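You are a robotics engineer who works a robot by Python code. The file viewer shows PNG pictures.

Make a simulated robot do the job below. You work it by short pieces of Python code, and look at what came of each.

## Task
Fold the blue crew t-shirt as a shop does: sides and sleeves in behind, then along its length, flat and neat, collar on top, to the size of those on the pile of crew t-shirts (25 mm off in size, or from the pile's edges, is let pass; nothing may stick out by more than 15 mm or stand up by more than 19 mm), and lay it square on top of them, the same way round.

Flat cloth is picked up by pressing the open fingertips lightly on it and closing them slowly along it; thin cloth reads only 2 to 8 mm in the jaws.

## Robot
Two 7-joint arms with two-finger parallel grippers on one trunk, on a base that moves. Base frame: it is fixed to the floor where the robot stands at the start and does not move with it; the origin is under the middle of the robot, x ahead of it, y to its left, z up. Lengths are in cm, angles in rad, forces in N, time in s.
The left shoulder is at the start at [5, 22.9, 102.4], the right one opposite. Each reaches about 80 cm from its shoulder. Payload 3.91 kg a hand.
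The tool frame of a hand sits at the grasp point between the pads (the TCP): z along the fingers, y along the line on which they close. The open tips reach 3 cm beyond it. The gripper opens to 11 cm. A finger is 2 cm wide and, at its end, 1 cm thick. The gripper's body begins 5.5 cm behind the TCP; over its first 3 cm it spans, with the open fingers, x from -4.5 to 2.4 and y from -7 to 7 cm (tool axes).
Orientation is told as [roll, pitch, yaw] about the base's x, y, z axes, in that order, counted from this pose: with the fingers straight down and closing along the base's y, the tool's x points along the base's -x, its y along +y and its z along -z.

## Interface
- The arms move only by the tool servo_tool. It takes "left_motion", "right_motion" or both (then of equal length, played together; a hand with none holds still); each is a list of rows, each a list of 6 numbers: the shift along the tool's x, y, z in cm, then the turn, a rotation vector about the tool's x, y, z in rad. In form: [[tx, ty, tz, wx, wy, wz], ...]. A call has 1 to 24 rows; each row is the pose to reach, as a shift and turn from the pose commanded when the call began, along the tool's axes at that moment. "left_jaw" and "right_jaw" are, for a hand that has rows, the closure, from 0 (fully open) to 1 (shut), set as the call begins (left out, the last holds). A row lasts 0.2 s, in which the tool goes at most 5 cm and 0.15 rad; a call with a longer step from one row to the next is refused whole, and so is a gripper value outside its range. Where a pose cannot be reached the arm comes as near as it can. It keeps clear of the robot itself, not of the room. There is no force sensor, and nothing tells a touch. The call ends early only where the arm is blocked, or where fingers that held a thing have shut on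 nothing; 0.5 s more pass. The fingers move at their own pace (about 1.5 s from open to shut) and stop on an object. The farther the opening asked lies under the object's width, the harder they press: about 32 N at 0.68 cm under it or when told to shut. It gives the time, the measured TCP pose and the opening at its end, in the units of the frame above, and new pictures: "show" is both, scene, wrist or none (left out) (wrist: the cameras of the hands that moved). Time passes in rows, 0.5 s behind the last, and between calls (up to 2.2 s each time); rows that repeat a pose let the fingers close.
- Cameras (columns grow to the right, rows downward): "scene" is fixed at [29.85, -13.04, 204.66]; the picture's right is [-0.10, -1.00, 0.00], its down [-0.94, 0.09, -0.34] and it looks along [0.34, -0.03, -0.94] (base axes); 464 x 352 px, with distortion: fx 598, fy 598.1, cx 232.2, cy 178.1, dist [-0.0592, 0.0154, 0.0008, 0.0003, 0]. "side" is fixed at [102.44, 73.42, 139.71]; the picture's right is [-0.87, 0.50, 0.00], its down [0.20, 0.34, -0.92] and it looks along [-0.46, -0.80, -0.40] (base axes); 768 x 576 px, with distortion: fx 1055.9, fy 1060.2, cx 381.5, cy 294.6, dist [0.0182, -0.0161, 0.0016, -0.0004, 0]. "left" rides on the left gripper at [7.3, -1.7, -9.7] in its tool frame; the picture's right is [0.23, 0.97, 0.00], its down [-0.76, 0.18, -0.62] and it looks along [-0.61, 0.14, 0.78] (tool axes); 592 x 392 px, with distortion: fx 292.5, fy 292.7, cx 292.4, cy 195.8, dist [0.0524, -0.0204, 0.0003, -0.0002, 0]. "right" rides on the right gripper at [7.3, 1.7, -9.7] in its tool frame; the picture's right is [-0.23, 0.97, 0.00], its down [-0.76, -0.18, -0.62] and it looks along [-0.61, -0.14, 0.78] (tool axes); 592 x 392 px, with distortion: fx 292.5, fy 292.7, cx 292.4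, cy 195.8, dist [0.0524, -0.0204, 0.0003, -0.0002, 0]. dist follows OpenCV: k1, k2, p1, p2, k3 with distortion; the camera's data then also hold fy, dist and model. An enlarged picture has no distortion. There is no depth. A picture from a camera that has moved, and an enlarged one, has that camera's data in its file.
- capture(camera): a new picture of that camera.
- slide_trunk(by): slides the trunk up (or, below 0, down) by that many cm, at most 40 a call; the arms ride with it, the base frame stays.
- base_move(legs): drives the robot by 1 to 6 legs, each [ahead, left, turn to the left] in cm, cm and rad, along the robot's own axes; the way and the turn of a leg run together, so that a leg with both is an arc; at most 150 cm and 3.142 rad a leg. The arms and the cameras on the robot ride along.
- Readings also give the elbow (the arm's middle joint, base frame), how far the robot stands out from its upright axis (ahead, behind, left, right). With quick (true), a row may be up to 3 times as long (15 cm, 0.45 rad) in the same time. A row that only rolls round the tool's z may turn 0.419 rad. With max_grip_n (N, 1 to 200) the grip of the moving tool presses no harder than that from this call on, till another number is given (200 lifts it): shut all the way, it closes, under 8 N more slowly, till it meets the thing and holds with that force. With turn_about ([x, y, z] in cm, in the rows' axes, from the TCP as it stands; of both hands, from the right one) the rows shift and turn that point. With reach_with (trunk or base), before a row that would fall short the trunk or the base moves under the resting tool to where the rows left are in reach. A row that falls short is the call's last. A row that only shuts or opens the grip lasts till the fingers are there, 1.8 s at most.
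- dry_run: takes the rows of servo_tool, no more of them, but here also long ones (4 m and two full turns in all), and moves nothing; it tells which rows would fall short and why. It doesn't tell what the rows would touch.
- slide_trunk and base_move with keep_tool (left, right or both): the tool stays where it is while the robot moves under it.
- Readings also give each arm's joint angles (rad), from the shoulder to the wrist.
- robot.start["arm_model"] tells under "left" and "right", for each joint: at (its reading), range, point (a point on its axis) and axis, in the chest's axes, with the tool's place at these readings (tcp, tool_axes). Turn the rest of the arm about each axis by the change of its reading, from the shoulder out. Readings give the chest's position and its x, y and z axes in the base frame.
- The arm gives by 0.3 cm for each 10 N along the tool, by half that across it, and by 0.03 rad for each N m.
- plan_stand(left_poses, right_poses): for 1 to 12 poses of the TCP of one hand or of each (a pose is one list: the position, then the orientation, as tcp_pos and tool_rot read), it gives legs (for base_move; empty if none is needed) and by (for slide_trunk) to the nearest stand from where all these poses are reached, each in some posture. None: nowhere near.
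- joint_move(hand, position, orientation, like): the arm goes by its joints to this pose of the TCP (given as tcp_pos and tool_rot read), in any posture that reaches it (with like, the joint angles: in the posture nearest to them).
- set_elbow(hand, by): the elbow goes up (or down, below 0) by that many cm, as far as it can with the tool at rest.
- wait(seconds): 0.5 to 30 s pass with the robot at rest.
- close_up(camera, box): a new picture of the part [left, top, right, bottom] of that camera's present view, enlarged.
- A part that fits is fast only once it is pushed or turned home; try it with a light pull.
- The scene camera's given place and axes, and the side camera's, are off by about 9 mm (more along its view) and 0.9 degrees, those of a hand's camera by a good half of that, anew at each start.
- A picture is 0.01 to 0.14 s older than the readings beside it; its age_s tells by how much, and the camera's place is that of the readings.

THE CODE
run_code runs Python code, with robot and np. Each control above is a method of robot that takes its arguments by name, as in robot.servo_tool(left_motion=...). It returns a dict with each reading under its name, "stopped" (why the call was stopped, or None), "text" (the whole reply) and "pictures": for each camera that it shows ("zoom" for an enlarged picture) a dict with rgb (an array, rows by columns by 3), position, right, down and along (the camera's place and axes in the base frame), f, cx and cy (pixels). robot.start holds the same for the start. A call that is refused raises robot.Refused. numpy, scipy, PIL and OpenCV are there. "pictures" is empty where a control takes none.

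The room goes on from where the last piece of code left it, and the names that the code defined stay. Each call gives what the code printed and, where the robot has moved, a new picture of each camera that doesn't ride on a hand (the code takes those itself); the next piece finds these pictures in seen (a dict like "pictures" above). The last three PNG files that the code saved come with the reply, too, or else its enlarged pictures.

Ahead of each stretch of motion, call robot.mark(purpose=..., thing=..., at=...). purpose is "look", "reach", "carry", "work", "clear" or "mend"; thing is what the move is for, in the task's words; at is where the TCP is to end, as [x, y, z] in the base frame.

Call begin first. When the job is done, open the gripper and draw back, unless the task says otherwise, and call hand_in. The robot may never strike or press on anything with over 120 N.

Request:
begin()

```text
The code runs in /workdir/runs/start0.
time_s: 0.0
left_tcp_pos: [35.01, 3.59, 112.92]
left_tool_rot: [-0.005, -0.003, -0.001]
left_width: 11.0
left_joint angles: [2.527, 0.316, -1.806, 1.56, -0.675, 1.684, -1.957]
left_elbow: [22.7, 30.7, 126.82]
right_tcp_pos: [34.38, -23.87, 109.6]
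right_tool_rot: [-0.004, 0.002, -0.009]
right_width: 11.0
right_joint angles: [2.679, 0.88, -2.059, 1.873, -0.824, 1.787, -2.231]
right_elbow: [15.29, -45.72, 120.91]
trunk travel left (down, up): [-24.4, 25.9]
robot x, y, heading: [0.02, -0.22, -0.001]
stands out: [40.0, 30.0, 37.0, 53.0]
chest position: [0.0, -0.01, 102.45]
chest axes: [[1.0, 0.0, 0.0], [0.0, 1.0, 0.0], [0.0, 0.0, 1.0]]
at 0 s; pictures: scene, side
```

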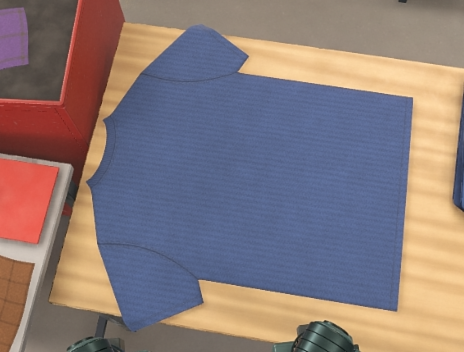

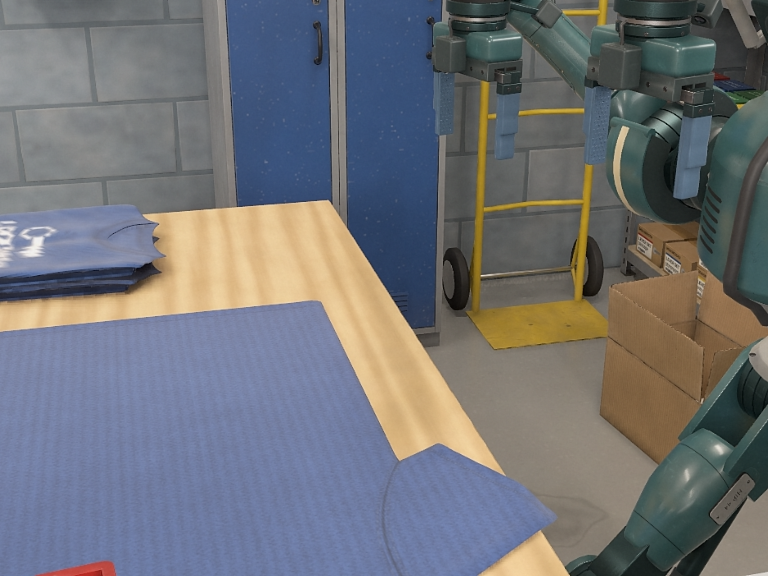

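```python
import json
s=robot.start
for k,v in s.items():
    if k=='pictures':
        for c,p in v.items():
            print(c,{kk:(vv if kk!='rgb' else vv.shape) for kk,vv in p.items()})
    else: print(k,v)
from PIL import Image
def save(p,name,scale=1):
    im=Image.fromarray(np.asarray(p['rgb'] if isinstance(p,dict) else p).astype(np.uint8))
    if scale!=1: im=im.resize((int(im.width*scale),int(im.height*scale)),Image.LANCZOS)
    im.save(name)
L=robot.capture(camera='left'); R=robot.capture(camera='right')
print(L['text'])
save(L['pictures']['left'],'l.png',1.5);save(R['pictures']['right'],'r.png',1.5)
save(s['pictures']['scene'],'s.png',2.5)
```

```text
stopped None
text time_s: 0.0
left_tcp_pos: [35.01, 3.59, 112.92]
left_tool_rot: [-0.005, -0.003, -0.001]
left_width: 11.0
left_joint angles: [2.527, 0.316, -1.806, 1.56, -0.675, 1.684, -1.957]
left_elbow: [22.7, 30.7, 126.82]
right_tcp_pos: [34.38, -23.87, 109.6]
right_tool_rot: [-0.004, 0.002, -0.009]
right_width: 11.0
right_joint angles: [2.679, 0.88, -2.059, 1.873, -0.824, 1.787, -2.231]
right_elbow: [15.29, -45.72, 120.91]
trunk travel left (down, up): [-24.4, 25.9]
robot x, y, heading: [0.02, -0.22, -0.001]
stands out: [40.0, 30.0, 37.0, 53.0]
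chest position: [0.0, -0.01, 102.45]
chest axes: [[1.0, 0.0, 0.0], [0.0, 1.0, 0.0], [0.0, 0.0, 1.0]]
time_s 0.0
left_tcp_pos [35.01, 3.59, 112.92]
left_tool_rot [-0.005, -0.003, -0.001]
left_width 11.0
left_joint angles [2.527, 0.316, -1.806, 1.56, -0.675, 1.684, -1.957]
left_elbow [22.7, 30.7, 126.82]
right_tcp_pos [34.38, -23.87, 109.6]
right_tool_rot [-0.004, 0.002, -0.009]
right_width 11.0
right_joint angles [2.679, 0.88, -2.059, 1.873, -0.824, 1.787, -2.231]
right_elbow [15.29, -45.72, 120.91]
trunk travel left (down, up) [-24.4, 25.9]
robot x, y, heading [0.02, -0.22, -0.001]
stands out [40.0, 30.0, 37.0, 53.0]
chest position [0.0, -0.01, 102.45]
chest axes [[1.0, 0.0, 0.0], [0.0, 1.0, 0.0], [0.0, 0.0, 1.0]]
scene {'position': array([ 29.85, -13.04, 204.66]), 'right': array([-0.0976, -0.9952,  0.    ]), 'down': array([-0.936 ,  0.0918, -0.3399]), 'along': array([ 0.3383, -0.0332, -0.9405]), 'f': 598.0, 'cx': 232.2, 'cy': 178.1, 'fy': 598.1, 'dist': array([-0.0592,  0.0154,  0.0008,  0.0003,  0.    ]), 'model': 'radial', 'age_s': 0.077, 'rgb': (352, 464, 3)}
right {'position': array([ 27.13, -22.03, 119.35]), 'right': array([ 0.2354,  0.9719, -0.0032]), 'down': array([ 0.7605, -0.1822,  0.6232]), 'along': array([ 0.6051, -0.1491, -0.7821]), 'f': 292.5, 'cx': 292.4, 'cy': 195.8, 'fy': 292.7, 'dist': array([ 0.0524, -0.0204,  0.0003, -0.0002,  0.    ]), 'model': 'radial', 'age_s': 0.094, 'rgb': (392, 592, 3)}
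left {'position': array([ 27.63,   2.01, 122.72]), 'right': array([-0.2267,  0.9739, -0.0066]), 'down': array([0.7583, 0.1807, 0.6264]), 'along': array([ 0.6112,  0.1369, -0.7795]), 'f': 292.5, 'cx': 292.4, 'cy': 195.8, 'fy': 292.7, 'dist': array([ 0.0524, -0.0204,  0.0003, -0.0002,  0.    ]), 'model': 'radial', 'age_s': 0.111, 'rgb': (392, 592, 3)}
side {'position': array([102.44,  73.42, 139.71]), 'right': array([-0.8674,  0.4976,  0.    ]), 'down': array([ 0.1974,  0.3442, -0.9179]), 'along': array([-0.4567, -0.7962, -0.3968]), 'f': 1055.9, 'cx': 381.5, 'cy': 294.6, 'fy': 1060.2, 'dist': array([ 0.0182, -0.0161,  0.0016, -0.0004,  0.    ]), 'model': 'radial', 'age_s': 0.095, 'rgb': (576, 768, 3)}
arm_model {'left': {'at': [2.52759, 0.31556, -1.80729, 1.55963, -0.67527, 1.68477, -1.95599], 'range': [[-1.15192, 2.96706], [-0.40143, 2.56563], [-2.56563, 2.56563], [0.03491, 2.51327], [-2.86234, 2.86234], [-2.00713, 2.00713], [-3.00197, 3.00197]], 'point': [[5.0, 16.46, 0.0], [5.0, 22.9, 0.0], [10.09, 25.79, 7.23], [22.71, 30.67, 24.31], [27.36, 22.47, 27.02], [34.94, 3.69, 29.47], [34.96, 3.66, 23.97]], 'axis': [[0.0, -1.0, 0.0], [-0.8173, 0.0, 0.5762], [-0.5477, -0.3103, -0.777], [0.7527, 0.2227, -0.6196], [-0.3714, 0.9206, -0.1203], [0.9273, 0.3742, 0.0013], [-0.0037, 0.0057, 1.0]], 'slides': [False, False, False, False, False, False, False], 'tcp': [35.01, 3.59, 10.47], 'tool_axes': [[-1.0, 0.0017, -0.0037], [0.0017, 1.0, -0.0057], [0.0037, -0.0057, -1.0]]}, 'right': {'at': [2.67891, 0.8793, -2.05914, 1.87309, -0.82449, 1.78792, -2.23001], 'range': [[-1.15192, 2.96706], [-0.40143, 2.56563], [-2.56563, 2.56563], [0.03491, 2.51327], [-2.86234, 2.86234], [-2.00713, 2.00713], [-3.00197, 3.00197]], 'point': [[5.0, -16.46, 0.0], [5.0, -22.9, 0.0], [7.65, -30.06, 5.31], [15.27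, -45.65, 18.49], [22.06, -39.43, 21.84], [34.42, -23.78, 26.16], [34.41, -23.8, 20.66]], 'axis': [[0.0, -1.0, 0.0], [0.8948, 0.0, -0.4464], [0.2846, -0.7703, 0.5706], [-0.629, 0.2991, 0.7176], [0.6059, 0.7669, 0.2114], [-0.7846, 0.62, -0.0001], [-0.0025, -0.0033, -1.0]], 'slides': [False, False, False, False, False, False, False], 'tcp': [34.38, -23.84, 7.16], 'tool_axes': [[-1.0, 0.0094, 0.0024], [0.0094, 1.0, -0.0033], [-0.0025, -0.0033, -1.0]]}}
taken
at 0 s; pictures: l.png, r.png, s.png
```

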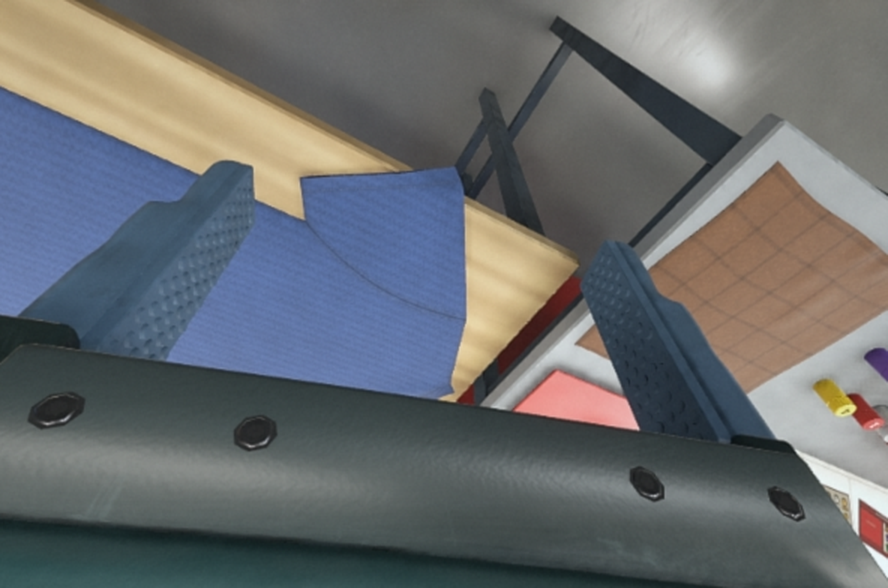

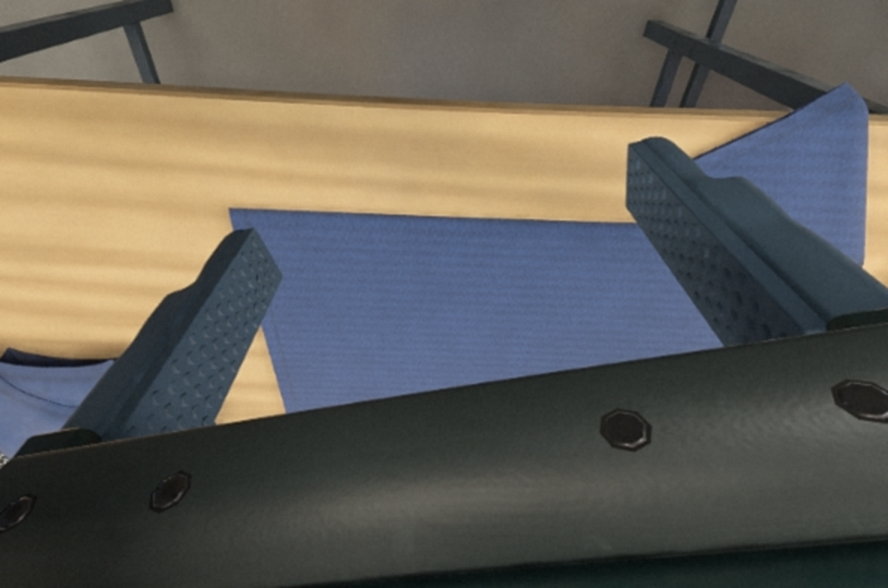

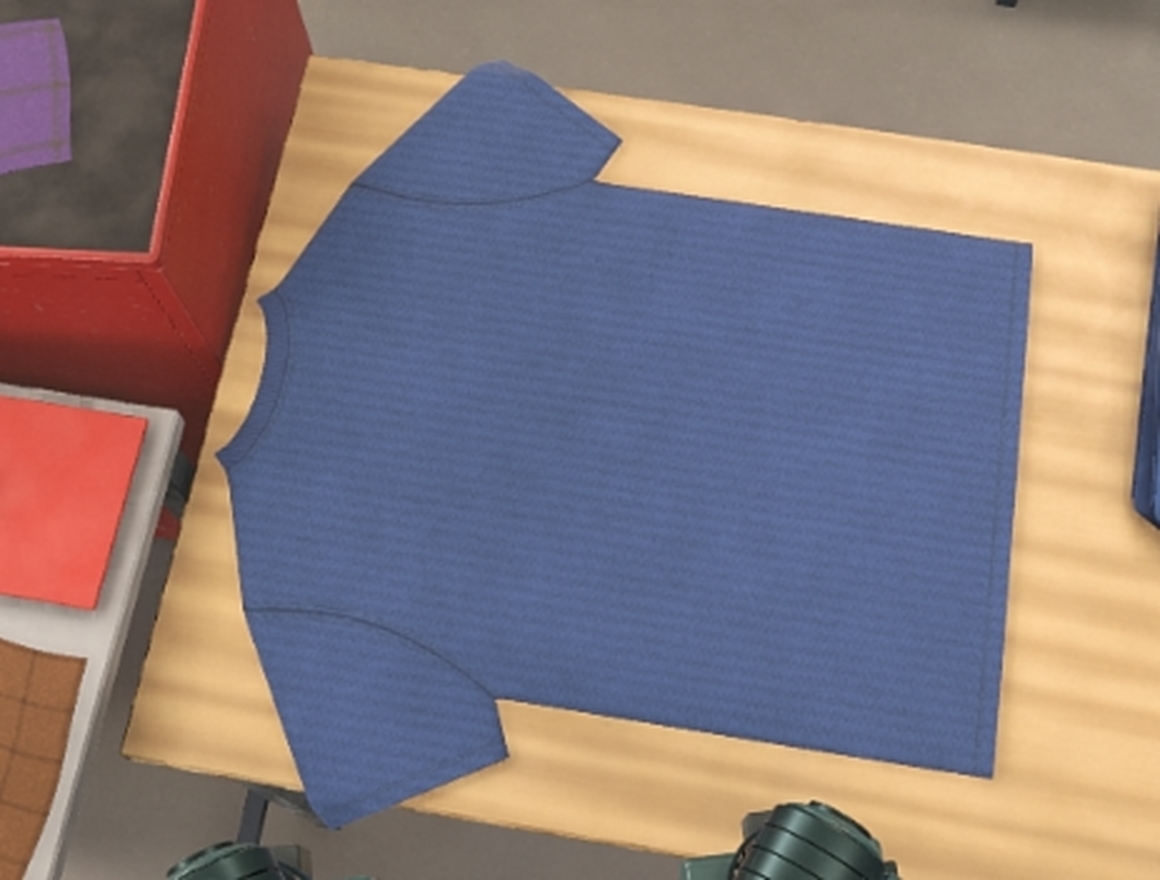

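```python
import cv2
P0={'scene':s['pictures']['scene'],'side':s['pictures']['side'],'left':L['pictures']['left'],'right':R['pictures']['right']}
z=robot.close_up(camera='side',box=[0,170,200,320]); zp=z['pictures']['zoom']; print({k:(v if k!='rgb' else v.shape) for k,v in zp.items()}); save(zp,'z1.png'); Zside=zp
z=robot.close_up(camera='scene',box=[364,70,464,250]); zp=z['pictures']['zoom']; print({k:(v if k!='rgb' else v.shape) for k,v in zp.items()}); save(zp,'z2.png'); Zsc=zp
z=robot.close_up(camera='right',box=[0,200,140,320]); zp=z['pictures']['zoom']; print({k:(v if k!='rgb' else v.shape) for k,v in zp.items()}); save(zp,'z3.png'); Zr=zp
```

```text
{'position': array([102.44,  73.42, 139.71]), 'right': array([-0.8674,  0.4976,  0.    ]), 'down': array([ 0.1974,  0.3442, -0.9179]), 'along': array([-0.4567, -0.7962, -0.3968]), 'f': 4069.5, 'cx': 1466.9, 'cy': 478.3, 'age_s': 0.095, 'rgb': (576, 768, 3)}
{'position': array([ 29.85, -13.04, 204.66]), 'right': array([-0.0976, -0.9952,  0.    ]), 'down': array([-0.936 ,  0.0918, -0.3399]), 'along': array([ 0.3383, -0.0332, -0.9405]), 'f': 1166.4, 'cx': 1.6, 'cy': 213.1, 'age_s': 0.077, 'rgb': (354, 464, 3)}
{'position': array([ 27.13, -22.03, 119.35]), 'right': array([ 0.2354,  0.9719, -0.0032]), 'down': array([ 0.7605, -0.1822,  0.6232]), 'along': array([ 0.6051, -0.1491, -0.7821]), 'f': 975.1, 'cx': 978.6, 'cy': -13.4, 'age_s': 0.094, 'rgb': (393, 592, 3)}
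at 0 s; pictures: z1.png, z2.png, z3.png
```

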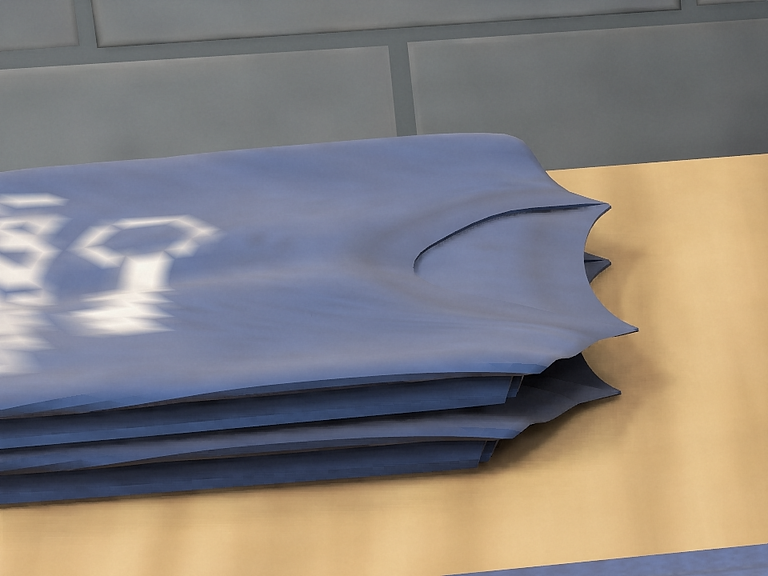

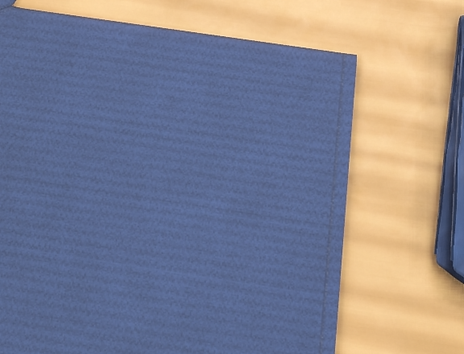

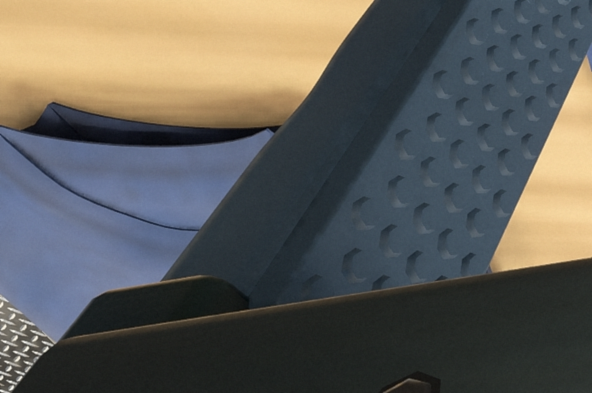

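```python
def Kof(p): return np.array([[p['f'],0,p['cx']],[0,p.get('fy',p['f']),p['cy']],[0,0,1.]])
def Rof(p): return np.array([p['right'],p['down'],p['along']],float)
def ray(p,uv):
    d=p.get('dist',None)
    n=cv2.undistortPoints(np.array([[uv]],float),Kof(p),None if d is None else np.array(d,float))[0,0]
    v=Rof(p).T@np.array([n[0],n[1],1.]); return np.array(p['position'],float),v/np.linalg.norm(v)
def onz(p,uv,z):
    o,v=ray(p,uv); return o+v*(z-o[2])/v[2]
def proj(p,X):
    X=np.atleast_2d(np.array(X,float)); c=(X-np.array(p['position']))@Rof(p).T
    d=p.get('dist',None)
    uv,_=cv2.projectPoints(c,np.zeros(3),np.zeros(3),Kof(p),None if d is None else np.array(d,float))
    return uv[:,0]
def tri(obs):
    A=np.zeros((3,3));b=np.zeros(3);rs=[]
    for p,uv in obs:
        o,v=ray(p,uv);M=np.eye(3)-np.outer(v,v);A+=M;b+=M@o;rs.append((o,M))
    X=np.linalg.solve(A,b); return X,[round(float(np.linalg.norm(M@(X-o))),2) for o,M in rs]
np.set_printoptions(precision=2,suppress=True)
def crop(p,c,r=12,sc=12):
    im=Image.fromarray(p['rgb'].astype(np.uint8)); x,y=int(round(c[0])),int(round(c[1]))
    im=im.crop((x-r,y-r,x+r+1,y+r+1)).resize(((2*r+1)*sc,(2*r+1)*sc),Image.BICUBIC)
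    a=np.array(im); q=(int((c[0]-x+r+.5)*sc),int((c[1]-y+r+.5)*sc)); cv2.drawMarker(a,q,(255,0,0),cv2.MARKER_CROSS,20,1); return a
obs={'hemN':[('scene',(397,310.5)),('side',(319.5,300.5)),('right',(152.8,138.7))],
'cuffN':[('scene',(203.2,302.3)),('side',(439,443.5)),('left',(200.5,118.2))],
'pitN':[('scene',(198.6,279.2)),('side',(399,461)),('left',(202.5,146.5))],
'tabNL':[('scene',(48.7,301)),('left',(385,176.2))]}
rows=[]
for k,o in obs.items():
    print(k,*tri([(P0[c],uv) for c,uv in o]))
    for i in range(len(o)):
        for j in range(i):
            print('   ',o[i][0],o[j][0],*tri([(P0[c],uv) for c,uv in (o[i],o[j])]))
    r=[crop(P0[c],uv) for c,uv in o]
    while len(r)<3:r.append(r[0]*0)
    rows.append(np.hstack(r))
save(np.vstack(rows),'c.png')
```

```text
hemN [ 42.53 -47.98  80.02] [0.47, 0.43, 0.82]
    side scene [ 42.48 -48.45  80.2 ] [0.06, 0.06]
    right scene [ 43.02 -48.94  77.41] [0.4, 0.4]
    right side [ 42.63 -47.34  80.3 ] [0.54, 0.54]
cuffN [48.64 -8.16 80.35] [0.87, 0.11, 0.85]
    side scene [48.15 -8.79 79.77] [0.02, 0.02]
    left scene [48.5  -8.15 80.91] [0.85, 0.85]
    left side [49.06 -7.47 80.78] [0.06, 0.06]
pitN [53.69 -7.71 80.04] [0.87, 0.14, 0.81]
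    side scene [53.24 -8.32 79.41] [0.16, 0.16]
    left scene [53.17 -7.61 81.27] [0.79, 0.79]
    left side [54.16 -7.13 80.4 ] [0.02, 0.02]
tabNL [50.62 22.11 84.12] [0.15, 0.15]
    left scene [50.62 22.11 84.12] [0.15, 0.15]
at 0 s; pictures: c.png
```

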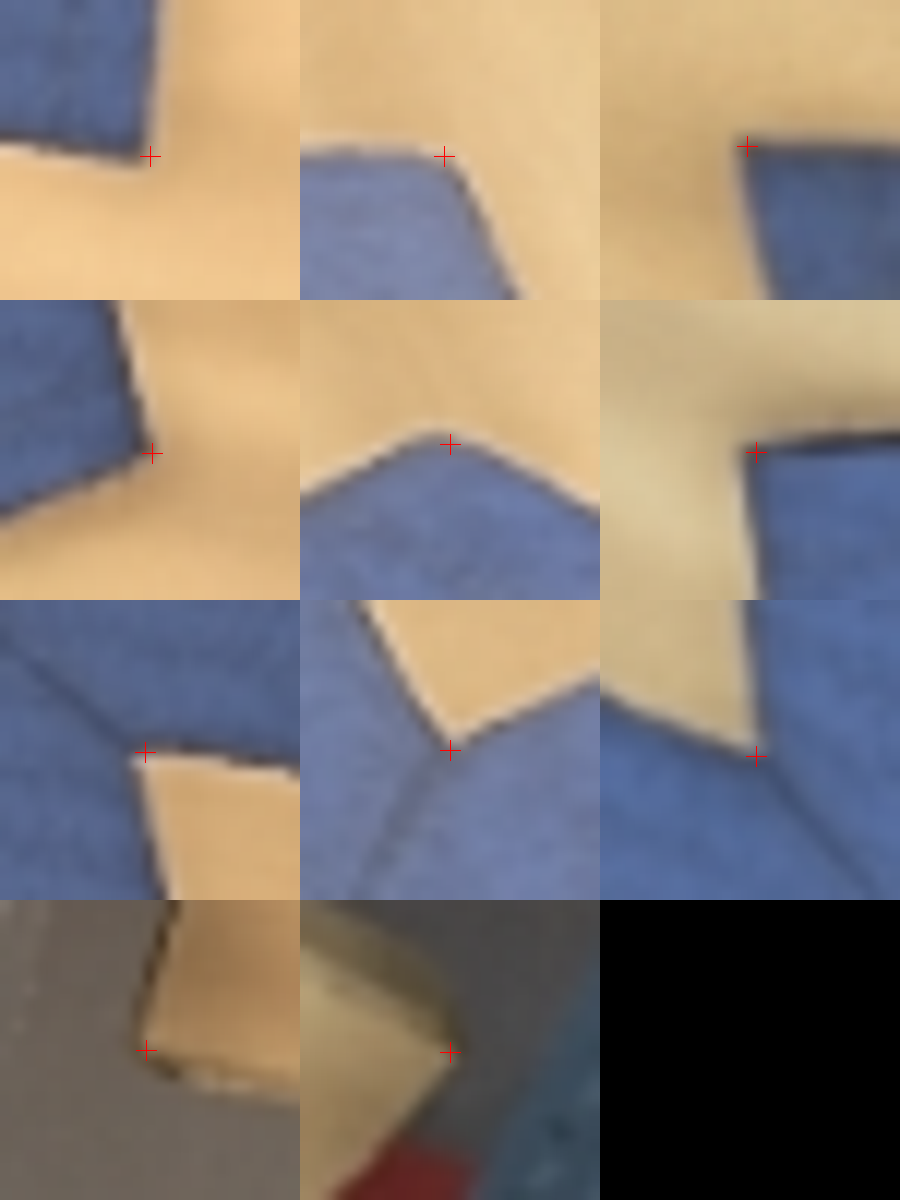

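```python
def ortho(p,z,x0=30,x1=125,y0=-95,y1=40,sc=8,grid=True):
    # image: right = -y, up = +x
    W=int((y1-y0)*sc);H=int((x1-x0)*sc)
    yy=y1-(np.arange(W)+.5)/sc; xx=x1-(np.arange(H)+.5)/sc
    Y,X=np.meshgrid(yy,xx); Pw=np.stack([X,Y,np.full_like(X,z)],-1).reshape(-1,3)
    c=(Pw-np.array(p['position']))@Rof(p).T
    ok=c[:,2]>1; x=c[:,0]/np.maximum(c[:,2],1e-3);y=c[:,1]/np.maximum(c[:,2],1e-3)
    d=p.get('dist',None); r2=x*x+y*y
    if d is not None:
        ok&=r2<1.8
        k=1+d[0]*r2+d[1]*r2*r2+d[4]*r2**3
        x,y=x*k+2*d[2]*x*y+d[3]*(r2+2*x*x), y*k+d[2]*(r2+2*y*y)+2*d[3]*x*y
    u=np.where(ok,p['f']*x+p['cx'],-10).reshape(H,W).astype(np.float32); v=np.where(ok,p.get('fy',p['f'])*y+p['cy'],-10).reshape(H,W).astype(np.float32)
    a=cv2.remap(p['rgb'].astype(np.uint8),u,v,cv2.INTER_CUBIC)
    if grid:
        b=a.copy(); st=10 if sc<10 else 5
        for g in range(int(np.ceil(y0/st))*st,int(y1)+1,st):
            q=int((y1-g)*sc); cv2.line(b,(q,0),(q,H),(255,255,255),1); cv2.putText(a,str(g),(q+2,12),0,.42,(255,255,0),1);cv2.putText(b,str(g),(q+2,12),0,.42,(255,255,0),1)
        for g in range(int(np.ceil(x0/st))*st,int(x1)+1,st):
            q=int((x1-g)*sc); cv2.line(b,(0,q),(W,q),(255,255,255),1); cv2.putText(a,str(g),(2,q-2),0,.42,(255,255,0),1);cv2.putText(b,str(g),(2,q-2),0,.42,(255,255,0),1)
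        a=(a*.65+b*.35).astype(np.uint8)
    return a
save(ortho(P0['scene'],80),'o1.png'); save(ortho(P0['side'],80,y0=-110,y1=25),'o2.png');save(ortho(P0['right'],80,x0=20,x1=80),'o3.png')
pts={'hemN':(397,310.5),'hemF':(412.7,97.5),'pitF':(238.4,72.4),'cuffF':(248.6,56.3),'tipF':(200,24),'shF':(141,73.5),'neckF':(103.2,119.7),'neckN':(86.4,182),'shN':(97.5,243.5),'tipN':(133,331),'cuffN':(203.2,302.3),'pitN':(198.6,279.2),'tabNL':(48.7,301),'tabFL':(124,22),'tabF':(463,68),'tabN':(272,341.5)}
for k,v in pts.items(): print(k,onz(P0['scene'],v,80))
```

```text
hemN [ 42.45 -48.47  80.  ]
hemF [ 90.58 -61.54  80.  ]
pitF [101.09 -21.51  80.  ]
cuffF [105.24 -24.39  80.  ]
tipF [115.52 -13.5   80.  ]
shF [103.1    1.54  80.  ]
neckF [91.85 10.77 80.  ]
neckN [76.94 14.85 80.  ]
shN [62.7 12.7 80. ]
tipN [43.69  5.92 80.  ]
cuffN [48.13 -8.81 80.  ]
pitN [53.   -8.25 80.  ]
tabNL [51.4  23.17 80.  ]
tabFL [118.02   5.11  80.  ]
tabF [ 97.28 -75.35  80.  ]
tabN [ 38.9  -22.03  80.  ]
at 0 s; pictures: o1.png, o2.png, o3.png
```

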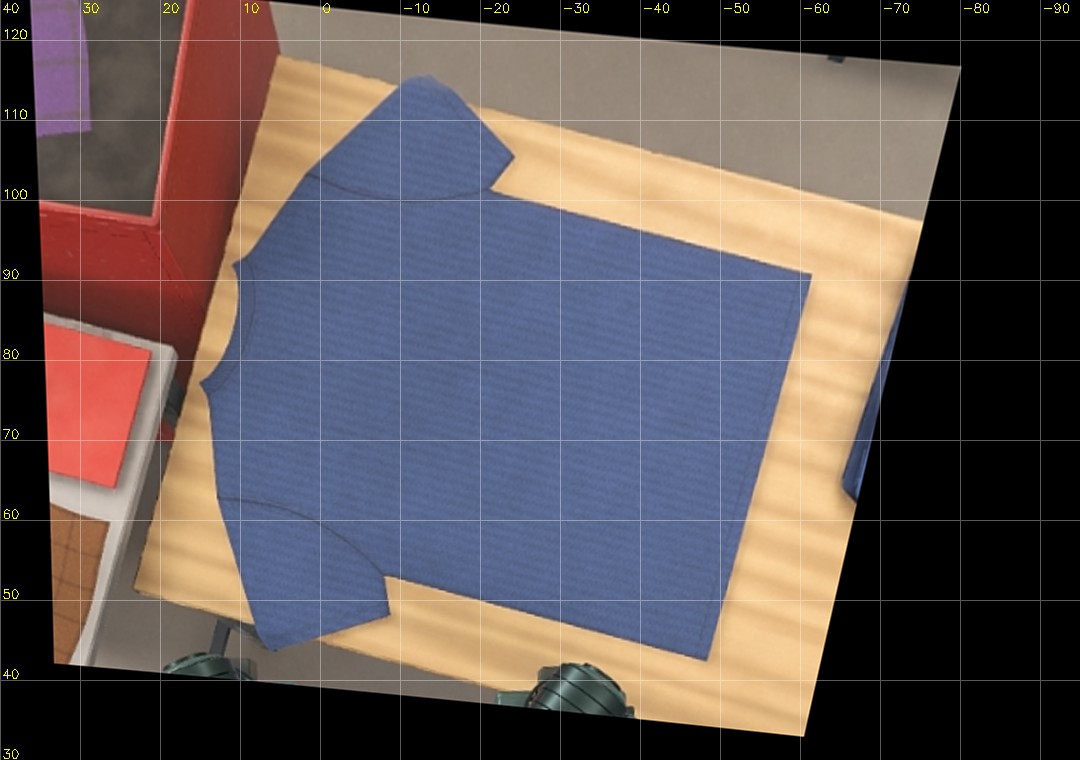

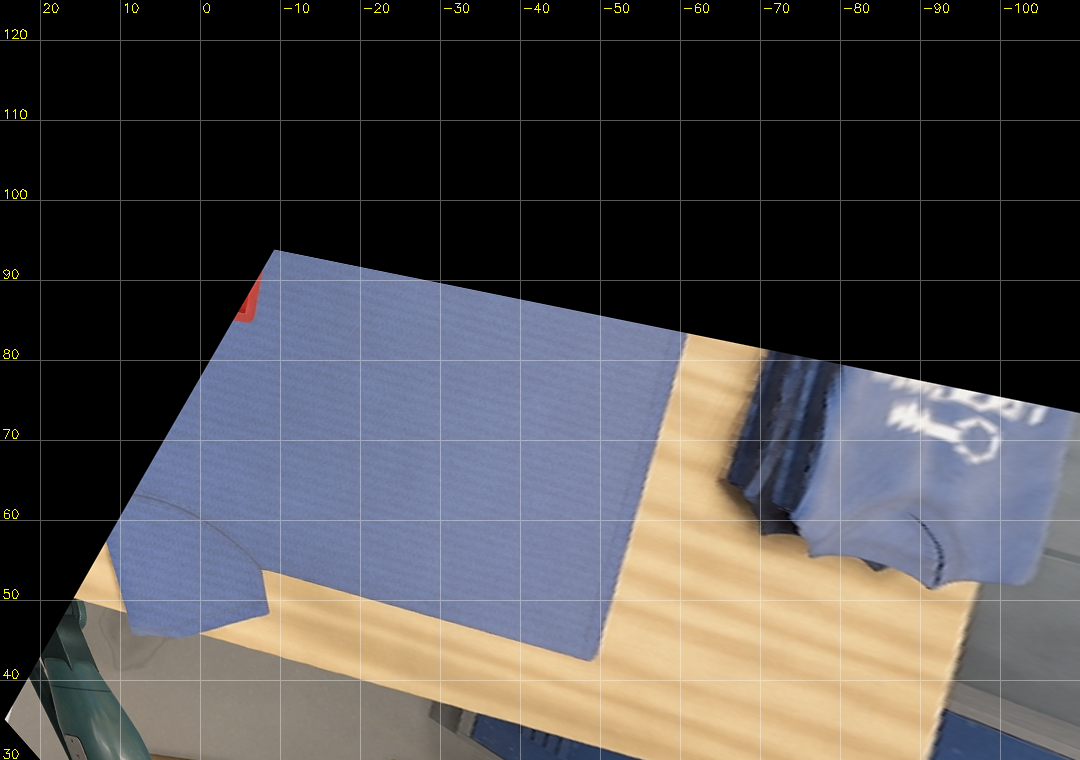

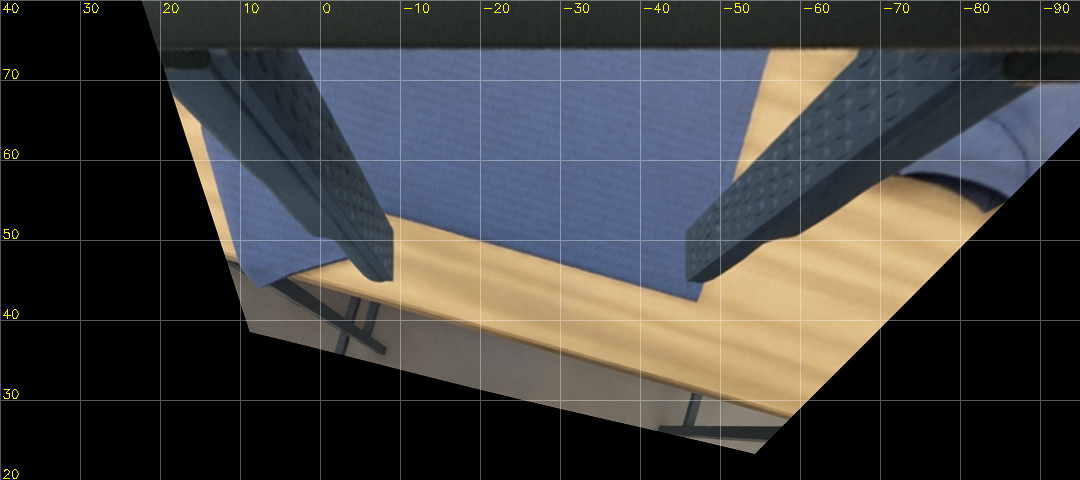

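```python
th=np.radians(-15.1); U=np.array([np.cos(th),np.sin(th),0]); V=np.array([-np.sin(th),np.cos(th),0])
def uv_(X): X=np.array(X,float); return np.array([X@U,X@V,X[2]])
def W_(u,v,z): return u*U+v*V+np.array([0,0,z])
for k,v in pts.items(): print(k,uv_(onz(P0['scene'],v,80)))
def ony(p,uv,y):
    o,v=ray(p,uv); return o+v*(y-o[1])/v[1]
for q in [(745,350),(680,440),(640,490),(600,555),(570,565),(705,200),(700,260),(730,300)]:
    print(q,ony(P0['side'],q,0),ony(P0['side'],q,-8))
print('table right near corner',uv_(onz(P0['side'],(329,200),80)),uv_(onz(P0['side'],(150,214),80)), uv_(onz(P0['side'],(566,572),80)))
print('feet',uv_(onz(P0['right'],(645/1.5,25/1.5),3)),uv_(onz(P0['right'],(172/1.5,5/1.5),3)),uv_(onz(P0['left'],(487/1.5,90/1.5),3)),uv_(onz(P0['left'],(556/1.5,18/1.5),3)))
print('locker foot',uv_(onz(P0['side'],(438,345),0)),'box',uv_(onz(P0['side'],(601,415),0)),uv_(onz(P0['side'],(660,463),0)),'truck',uv_(onz(P0['side'],(495,349),0)),uv_(onz(P0['side'],(605,338),0)))
z=robot.close_up(camera='side',box=[500,280,768,576]); save(z['pictures']['zoom'],'z1.png')
save(P0['side'],'z2.png',1.5)
```

```text
hemN [ 53.61 -35.74  80.  ]
hemF [103.48 -35.82  80.  ]
pitF [103.2    5.57  80.  ]
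cuffF [107.96   3.87  80.  ]
tipF [115.05  17.06  80.  ]
shF [99.14 28.34 80.  ]
neckF [85.87 34.33 80.  ]
neckN [70.41 34.38 80.  ]
shN [57.23 28.59 80.  ]
tipN [40.64 17.1  80.  ]
cuffN [48.76  4.03 80.  ]
pitN [53.32  5.84 80.  ]
tabNL [43.59 35.76 80.  ]
tabFL [112.61  35.68  80.  ]
tabF [113.55 -47.4   80.  ]
tabN [ 43.3  -11.13  80.  ]
(745, 350) [12.43  0.   85.97] [ 2.62 -8.   80.12]
(680, 440) [21.08  0.   76.71] [12.22 -8.   69.85]
(640, 490) [26.49  0.   71.79] [18.22 -8.   64.39]
(600, 555) [31.63  0.   64.79] [23.92 -8.   56.63]
(570, 565) [36.01  0.   65.08] [28.77 -8.   56.95]
(705, 200) [ 21.93   0.   105.45] [ 13.16  -8.   101.71]
(700, 260) [21.54  0.   98.76] [12.72 -8.   94.3 ]
(730, 300) [16.08  0.   92.98] [ 6.67 -8.   87.89]
table right near corner [ 42.9  -79.65  80.  ] [ 74.41 -80.02  80.  ] [44.51 27.83 80.  ]
feet [46.34 32.11  3.  ] [ 45.56 -72.56   3.  ] [47.25 33.44  3.  ] [26.98 39.25  3.  ]
locker foot [  -9.19 -173.92    0.  ] box [ -38.19 -123.18    0.  ] [-41.89 -98.24   0.  ] truck [ -24.81 -167.04    0.  ] [ -59.83 -165.65    0.  ]
at 0 s; pictures: z1.png, z2.png
```

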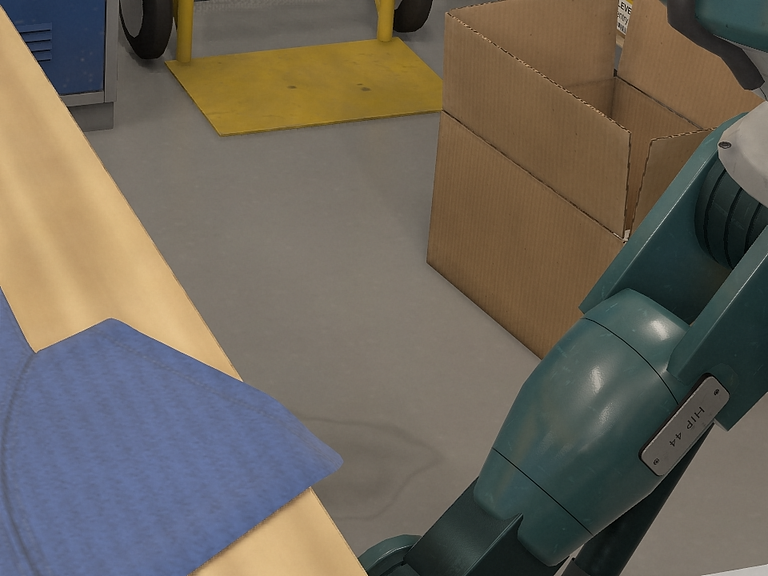

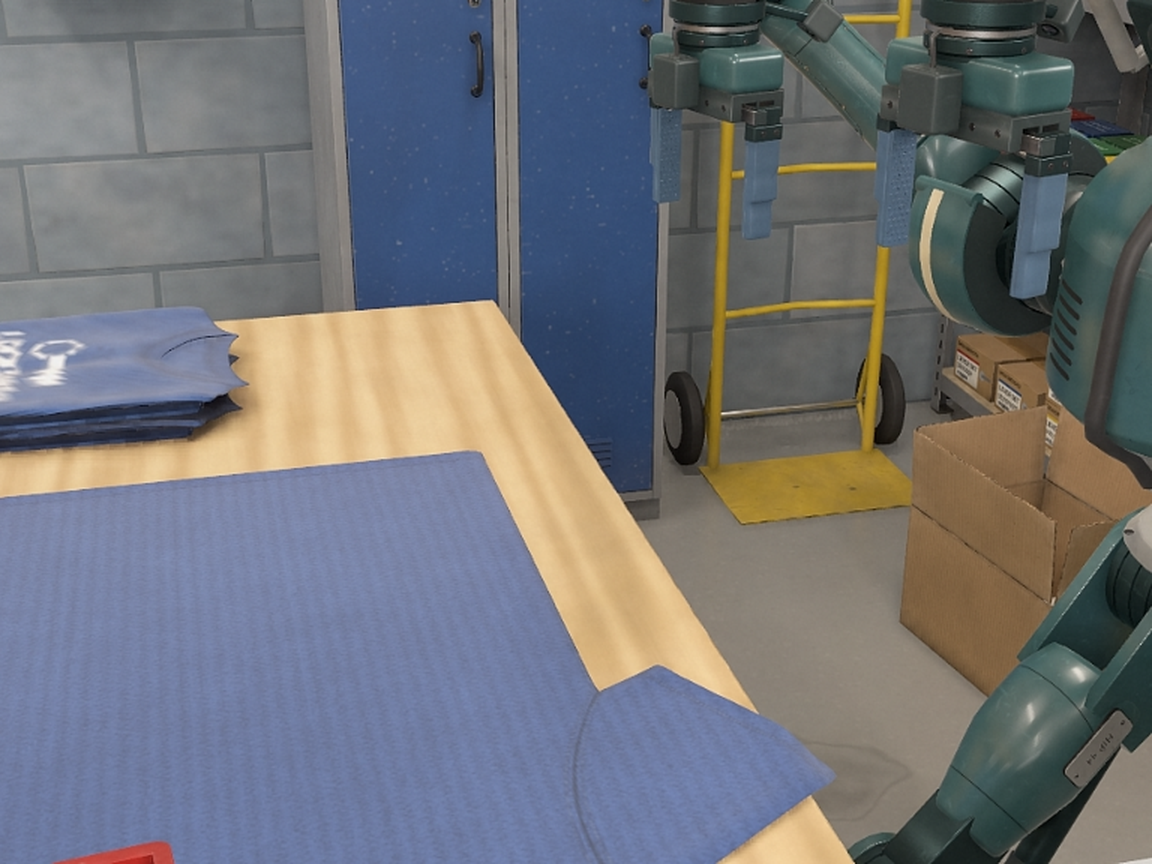

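```python
X,e=tri([(Zside,(638,330)),(Zr,(270,128))]); print('top neck L',uv_(X),e)
X,e=tri([(Zside,(611,263)),(Zr,(52,102))]); print('low neck R',uv_(X),e)
X,e=tri([(Zside,(610,207)),(Zr,(-5,125))]); print('top neck R',uv_(X),e)
for z in (83.5,84.5,85.5):
    print(z,[uv_(onz(Zside,q,z))[:2] for q in [(638,330),(610,207),(515,135),(420,134),(200,156),(0,171),(540,374),(300,380),(0,410)]])
print('bottom',[uv_(onz(Zside,q,80.2))[:2] for q in [(480,467),(250,488),(0,505)]])
print('scene',[uv_(onz(Zsc,q,80.5))[:2] for q in [(435,257),(447,130),(460,17)]])
z=robot.close_up(camera='scene',box=[424,80,464,230]); save(z['pictures']['zoom'],'z1.png',2)
z=robot.close_up(camera='side',box=[40,200,170,300]); save(z['pictures']['zoom'],'z2.png',1.3)
z=robot.close_up(camera='scene',box=[60,100,160,200]); save(z['pictures']['zoom'],'z3.png',2)
```

```text
top neck L [ 73.28 -53.02  82.01] [0.33, 0.33]
low neck R [ 73.61 -66.72  79.96] [0.26, 0.26]
top neck R [ 73.41 -68.27  81.93] [0.21, 0.21]
83.5 [array([ 73.56, -49.93]), array([ 73.64, -64.36]), array([ 76.99, -74.84]), array([ 80.96, -76.02]), array([ 90.11, -75.39]), array([ 98.22, -75.51]), array([ 77.39, -46.31]), array([ 85.98, -47.96]), array([ 96.49, -47.72])]
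84.5 [array([ 73.67, -47.31]), array([ 73.75, -61.48]), array([ 77.04, -71.77]), array([ 80.94, -72.93]), array([ 89.92, -72.31]), array([ 97.89, -72.43]), array([ 77.43, -43.75]), array([ 85.87, -45.37]), array([ 96.19, -45.14])]
85.5 [array([ 73.78, -44.69]), array([ 73.86, -58.6 ]), array([ 77.09, -68.7 ]), array([ 80.92, -69.85]), array([ 89.74, -69.24]), array([ 97.56, -69.35]), array([ 77.48, -41.19]), array([ 85.76, -42.78]), array([ 95.89, -42.55])]
bottom [array([ 79.89, -45.89]), array([ 88.12, -46.04]), array([ 96.88, -46.75])]
scene [array([ 79.32, -46.  ]), array([ 95.14, -46.75]), array([110.38, -47.74])]
at 0 s; pictures: z1.png, z2.png, z3.png
```

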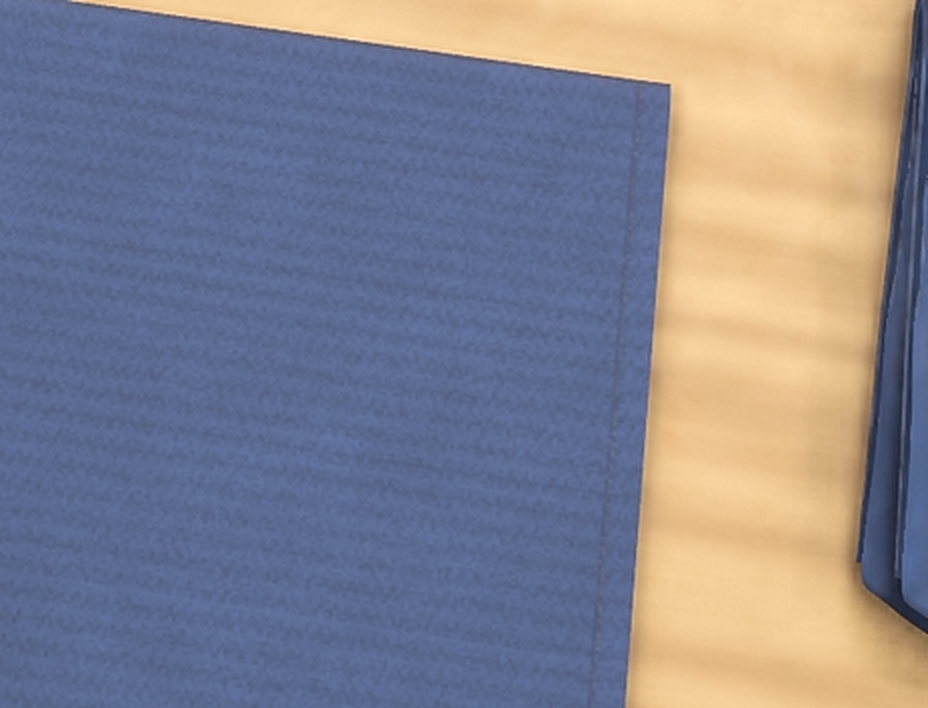

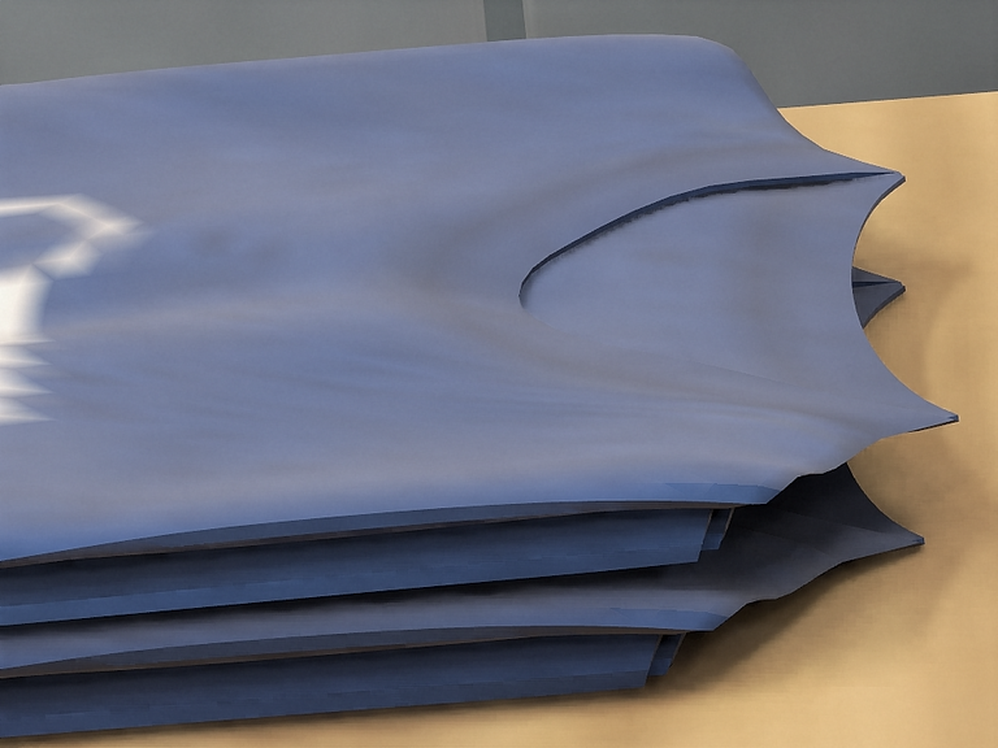

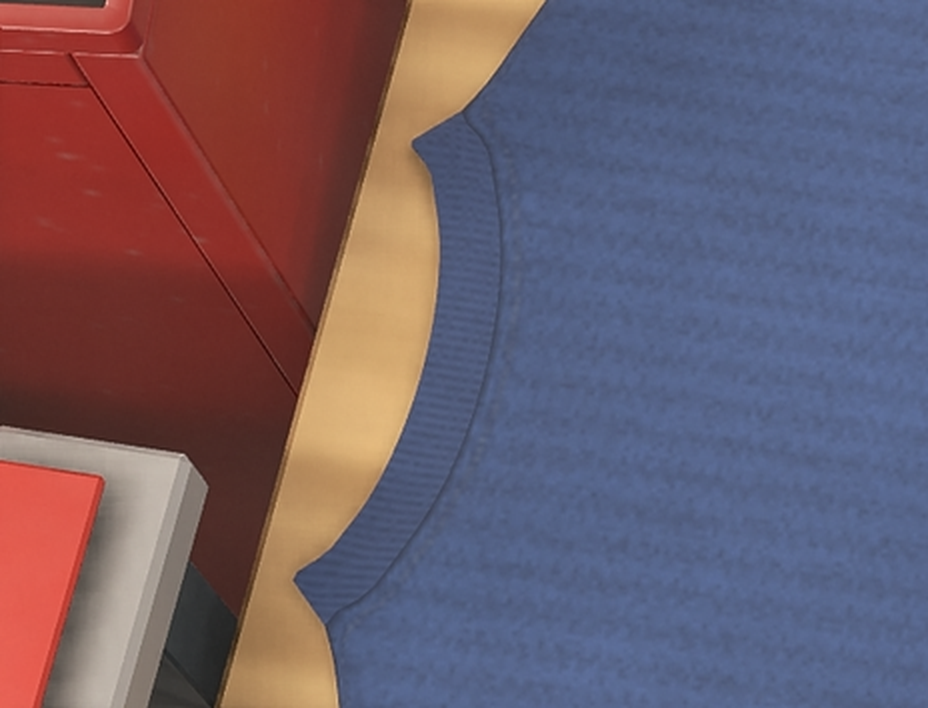

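```python
def orthoT(p,z,u0=35,u1=120,v0=-85,v1=45,sc=8,grid=True,st=None):
    q=dict(p); M=np.array([U,V,[0,0,1]])
    q['position']=M@np.array(p['position'],float)
    for k in('right','down','along'): q[k]=M@np.array(p[k],float)
    return ortho(q,z,u0,u1,v0,v1,sc,grid)
a=orthoT(P0['scene'],0,-20,240,-200,120,3.2); b=orthoT(P0['side'],0,-20,240,-200,120,3.2)
save(np.where(a.sum(2,keepdims=True)>330,a,a),'o1.png')
print('tip',[ (uv_(X),e) for X,e in [tri([(P0['side'],(557,517)),(P0['left'],(455/1.5,168/1.5)),(P0['right'],(848/1.5,85/1.5)),(P0['scene'],(134,331))])]])
X,e=tri([(P0['side'],(114,563)),(P0['scene'],(62,104))]);print('bin',uv_(X),e)
X,e=tri([(P0['left'],(772/1.5,115/1.5)),(P0['left'],(772/1.5+1,115/1.5))]) if 0 else (0,0)
print('thing far',uv_(onz(P0['scene'],(402,2),0)))
z=robot.close_up(camera='side',box=[440,440,600,576]); save(z['pictures']['zoom'],'z1.png'); Zt1=z['pictures']['zoom']
z=robot.close_up(camera='scene',box=[130,0,464,120]); save(z['pictures']['zoom'],'z2.png',2)
```

```text
tip [(array([41.06, 18.44, 79.48]), [0.61, 0.68, 0.92, 1.47])]
bin [81.72 38.45 95.98] [0.61, 0.61]
thing far [192.8  -48.84   0.  ]
at 0 s; pictures: o1.png, z1.png, z2.png
```

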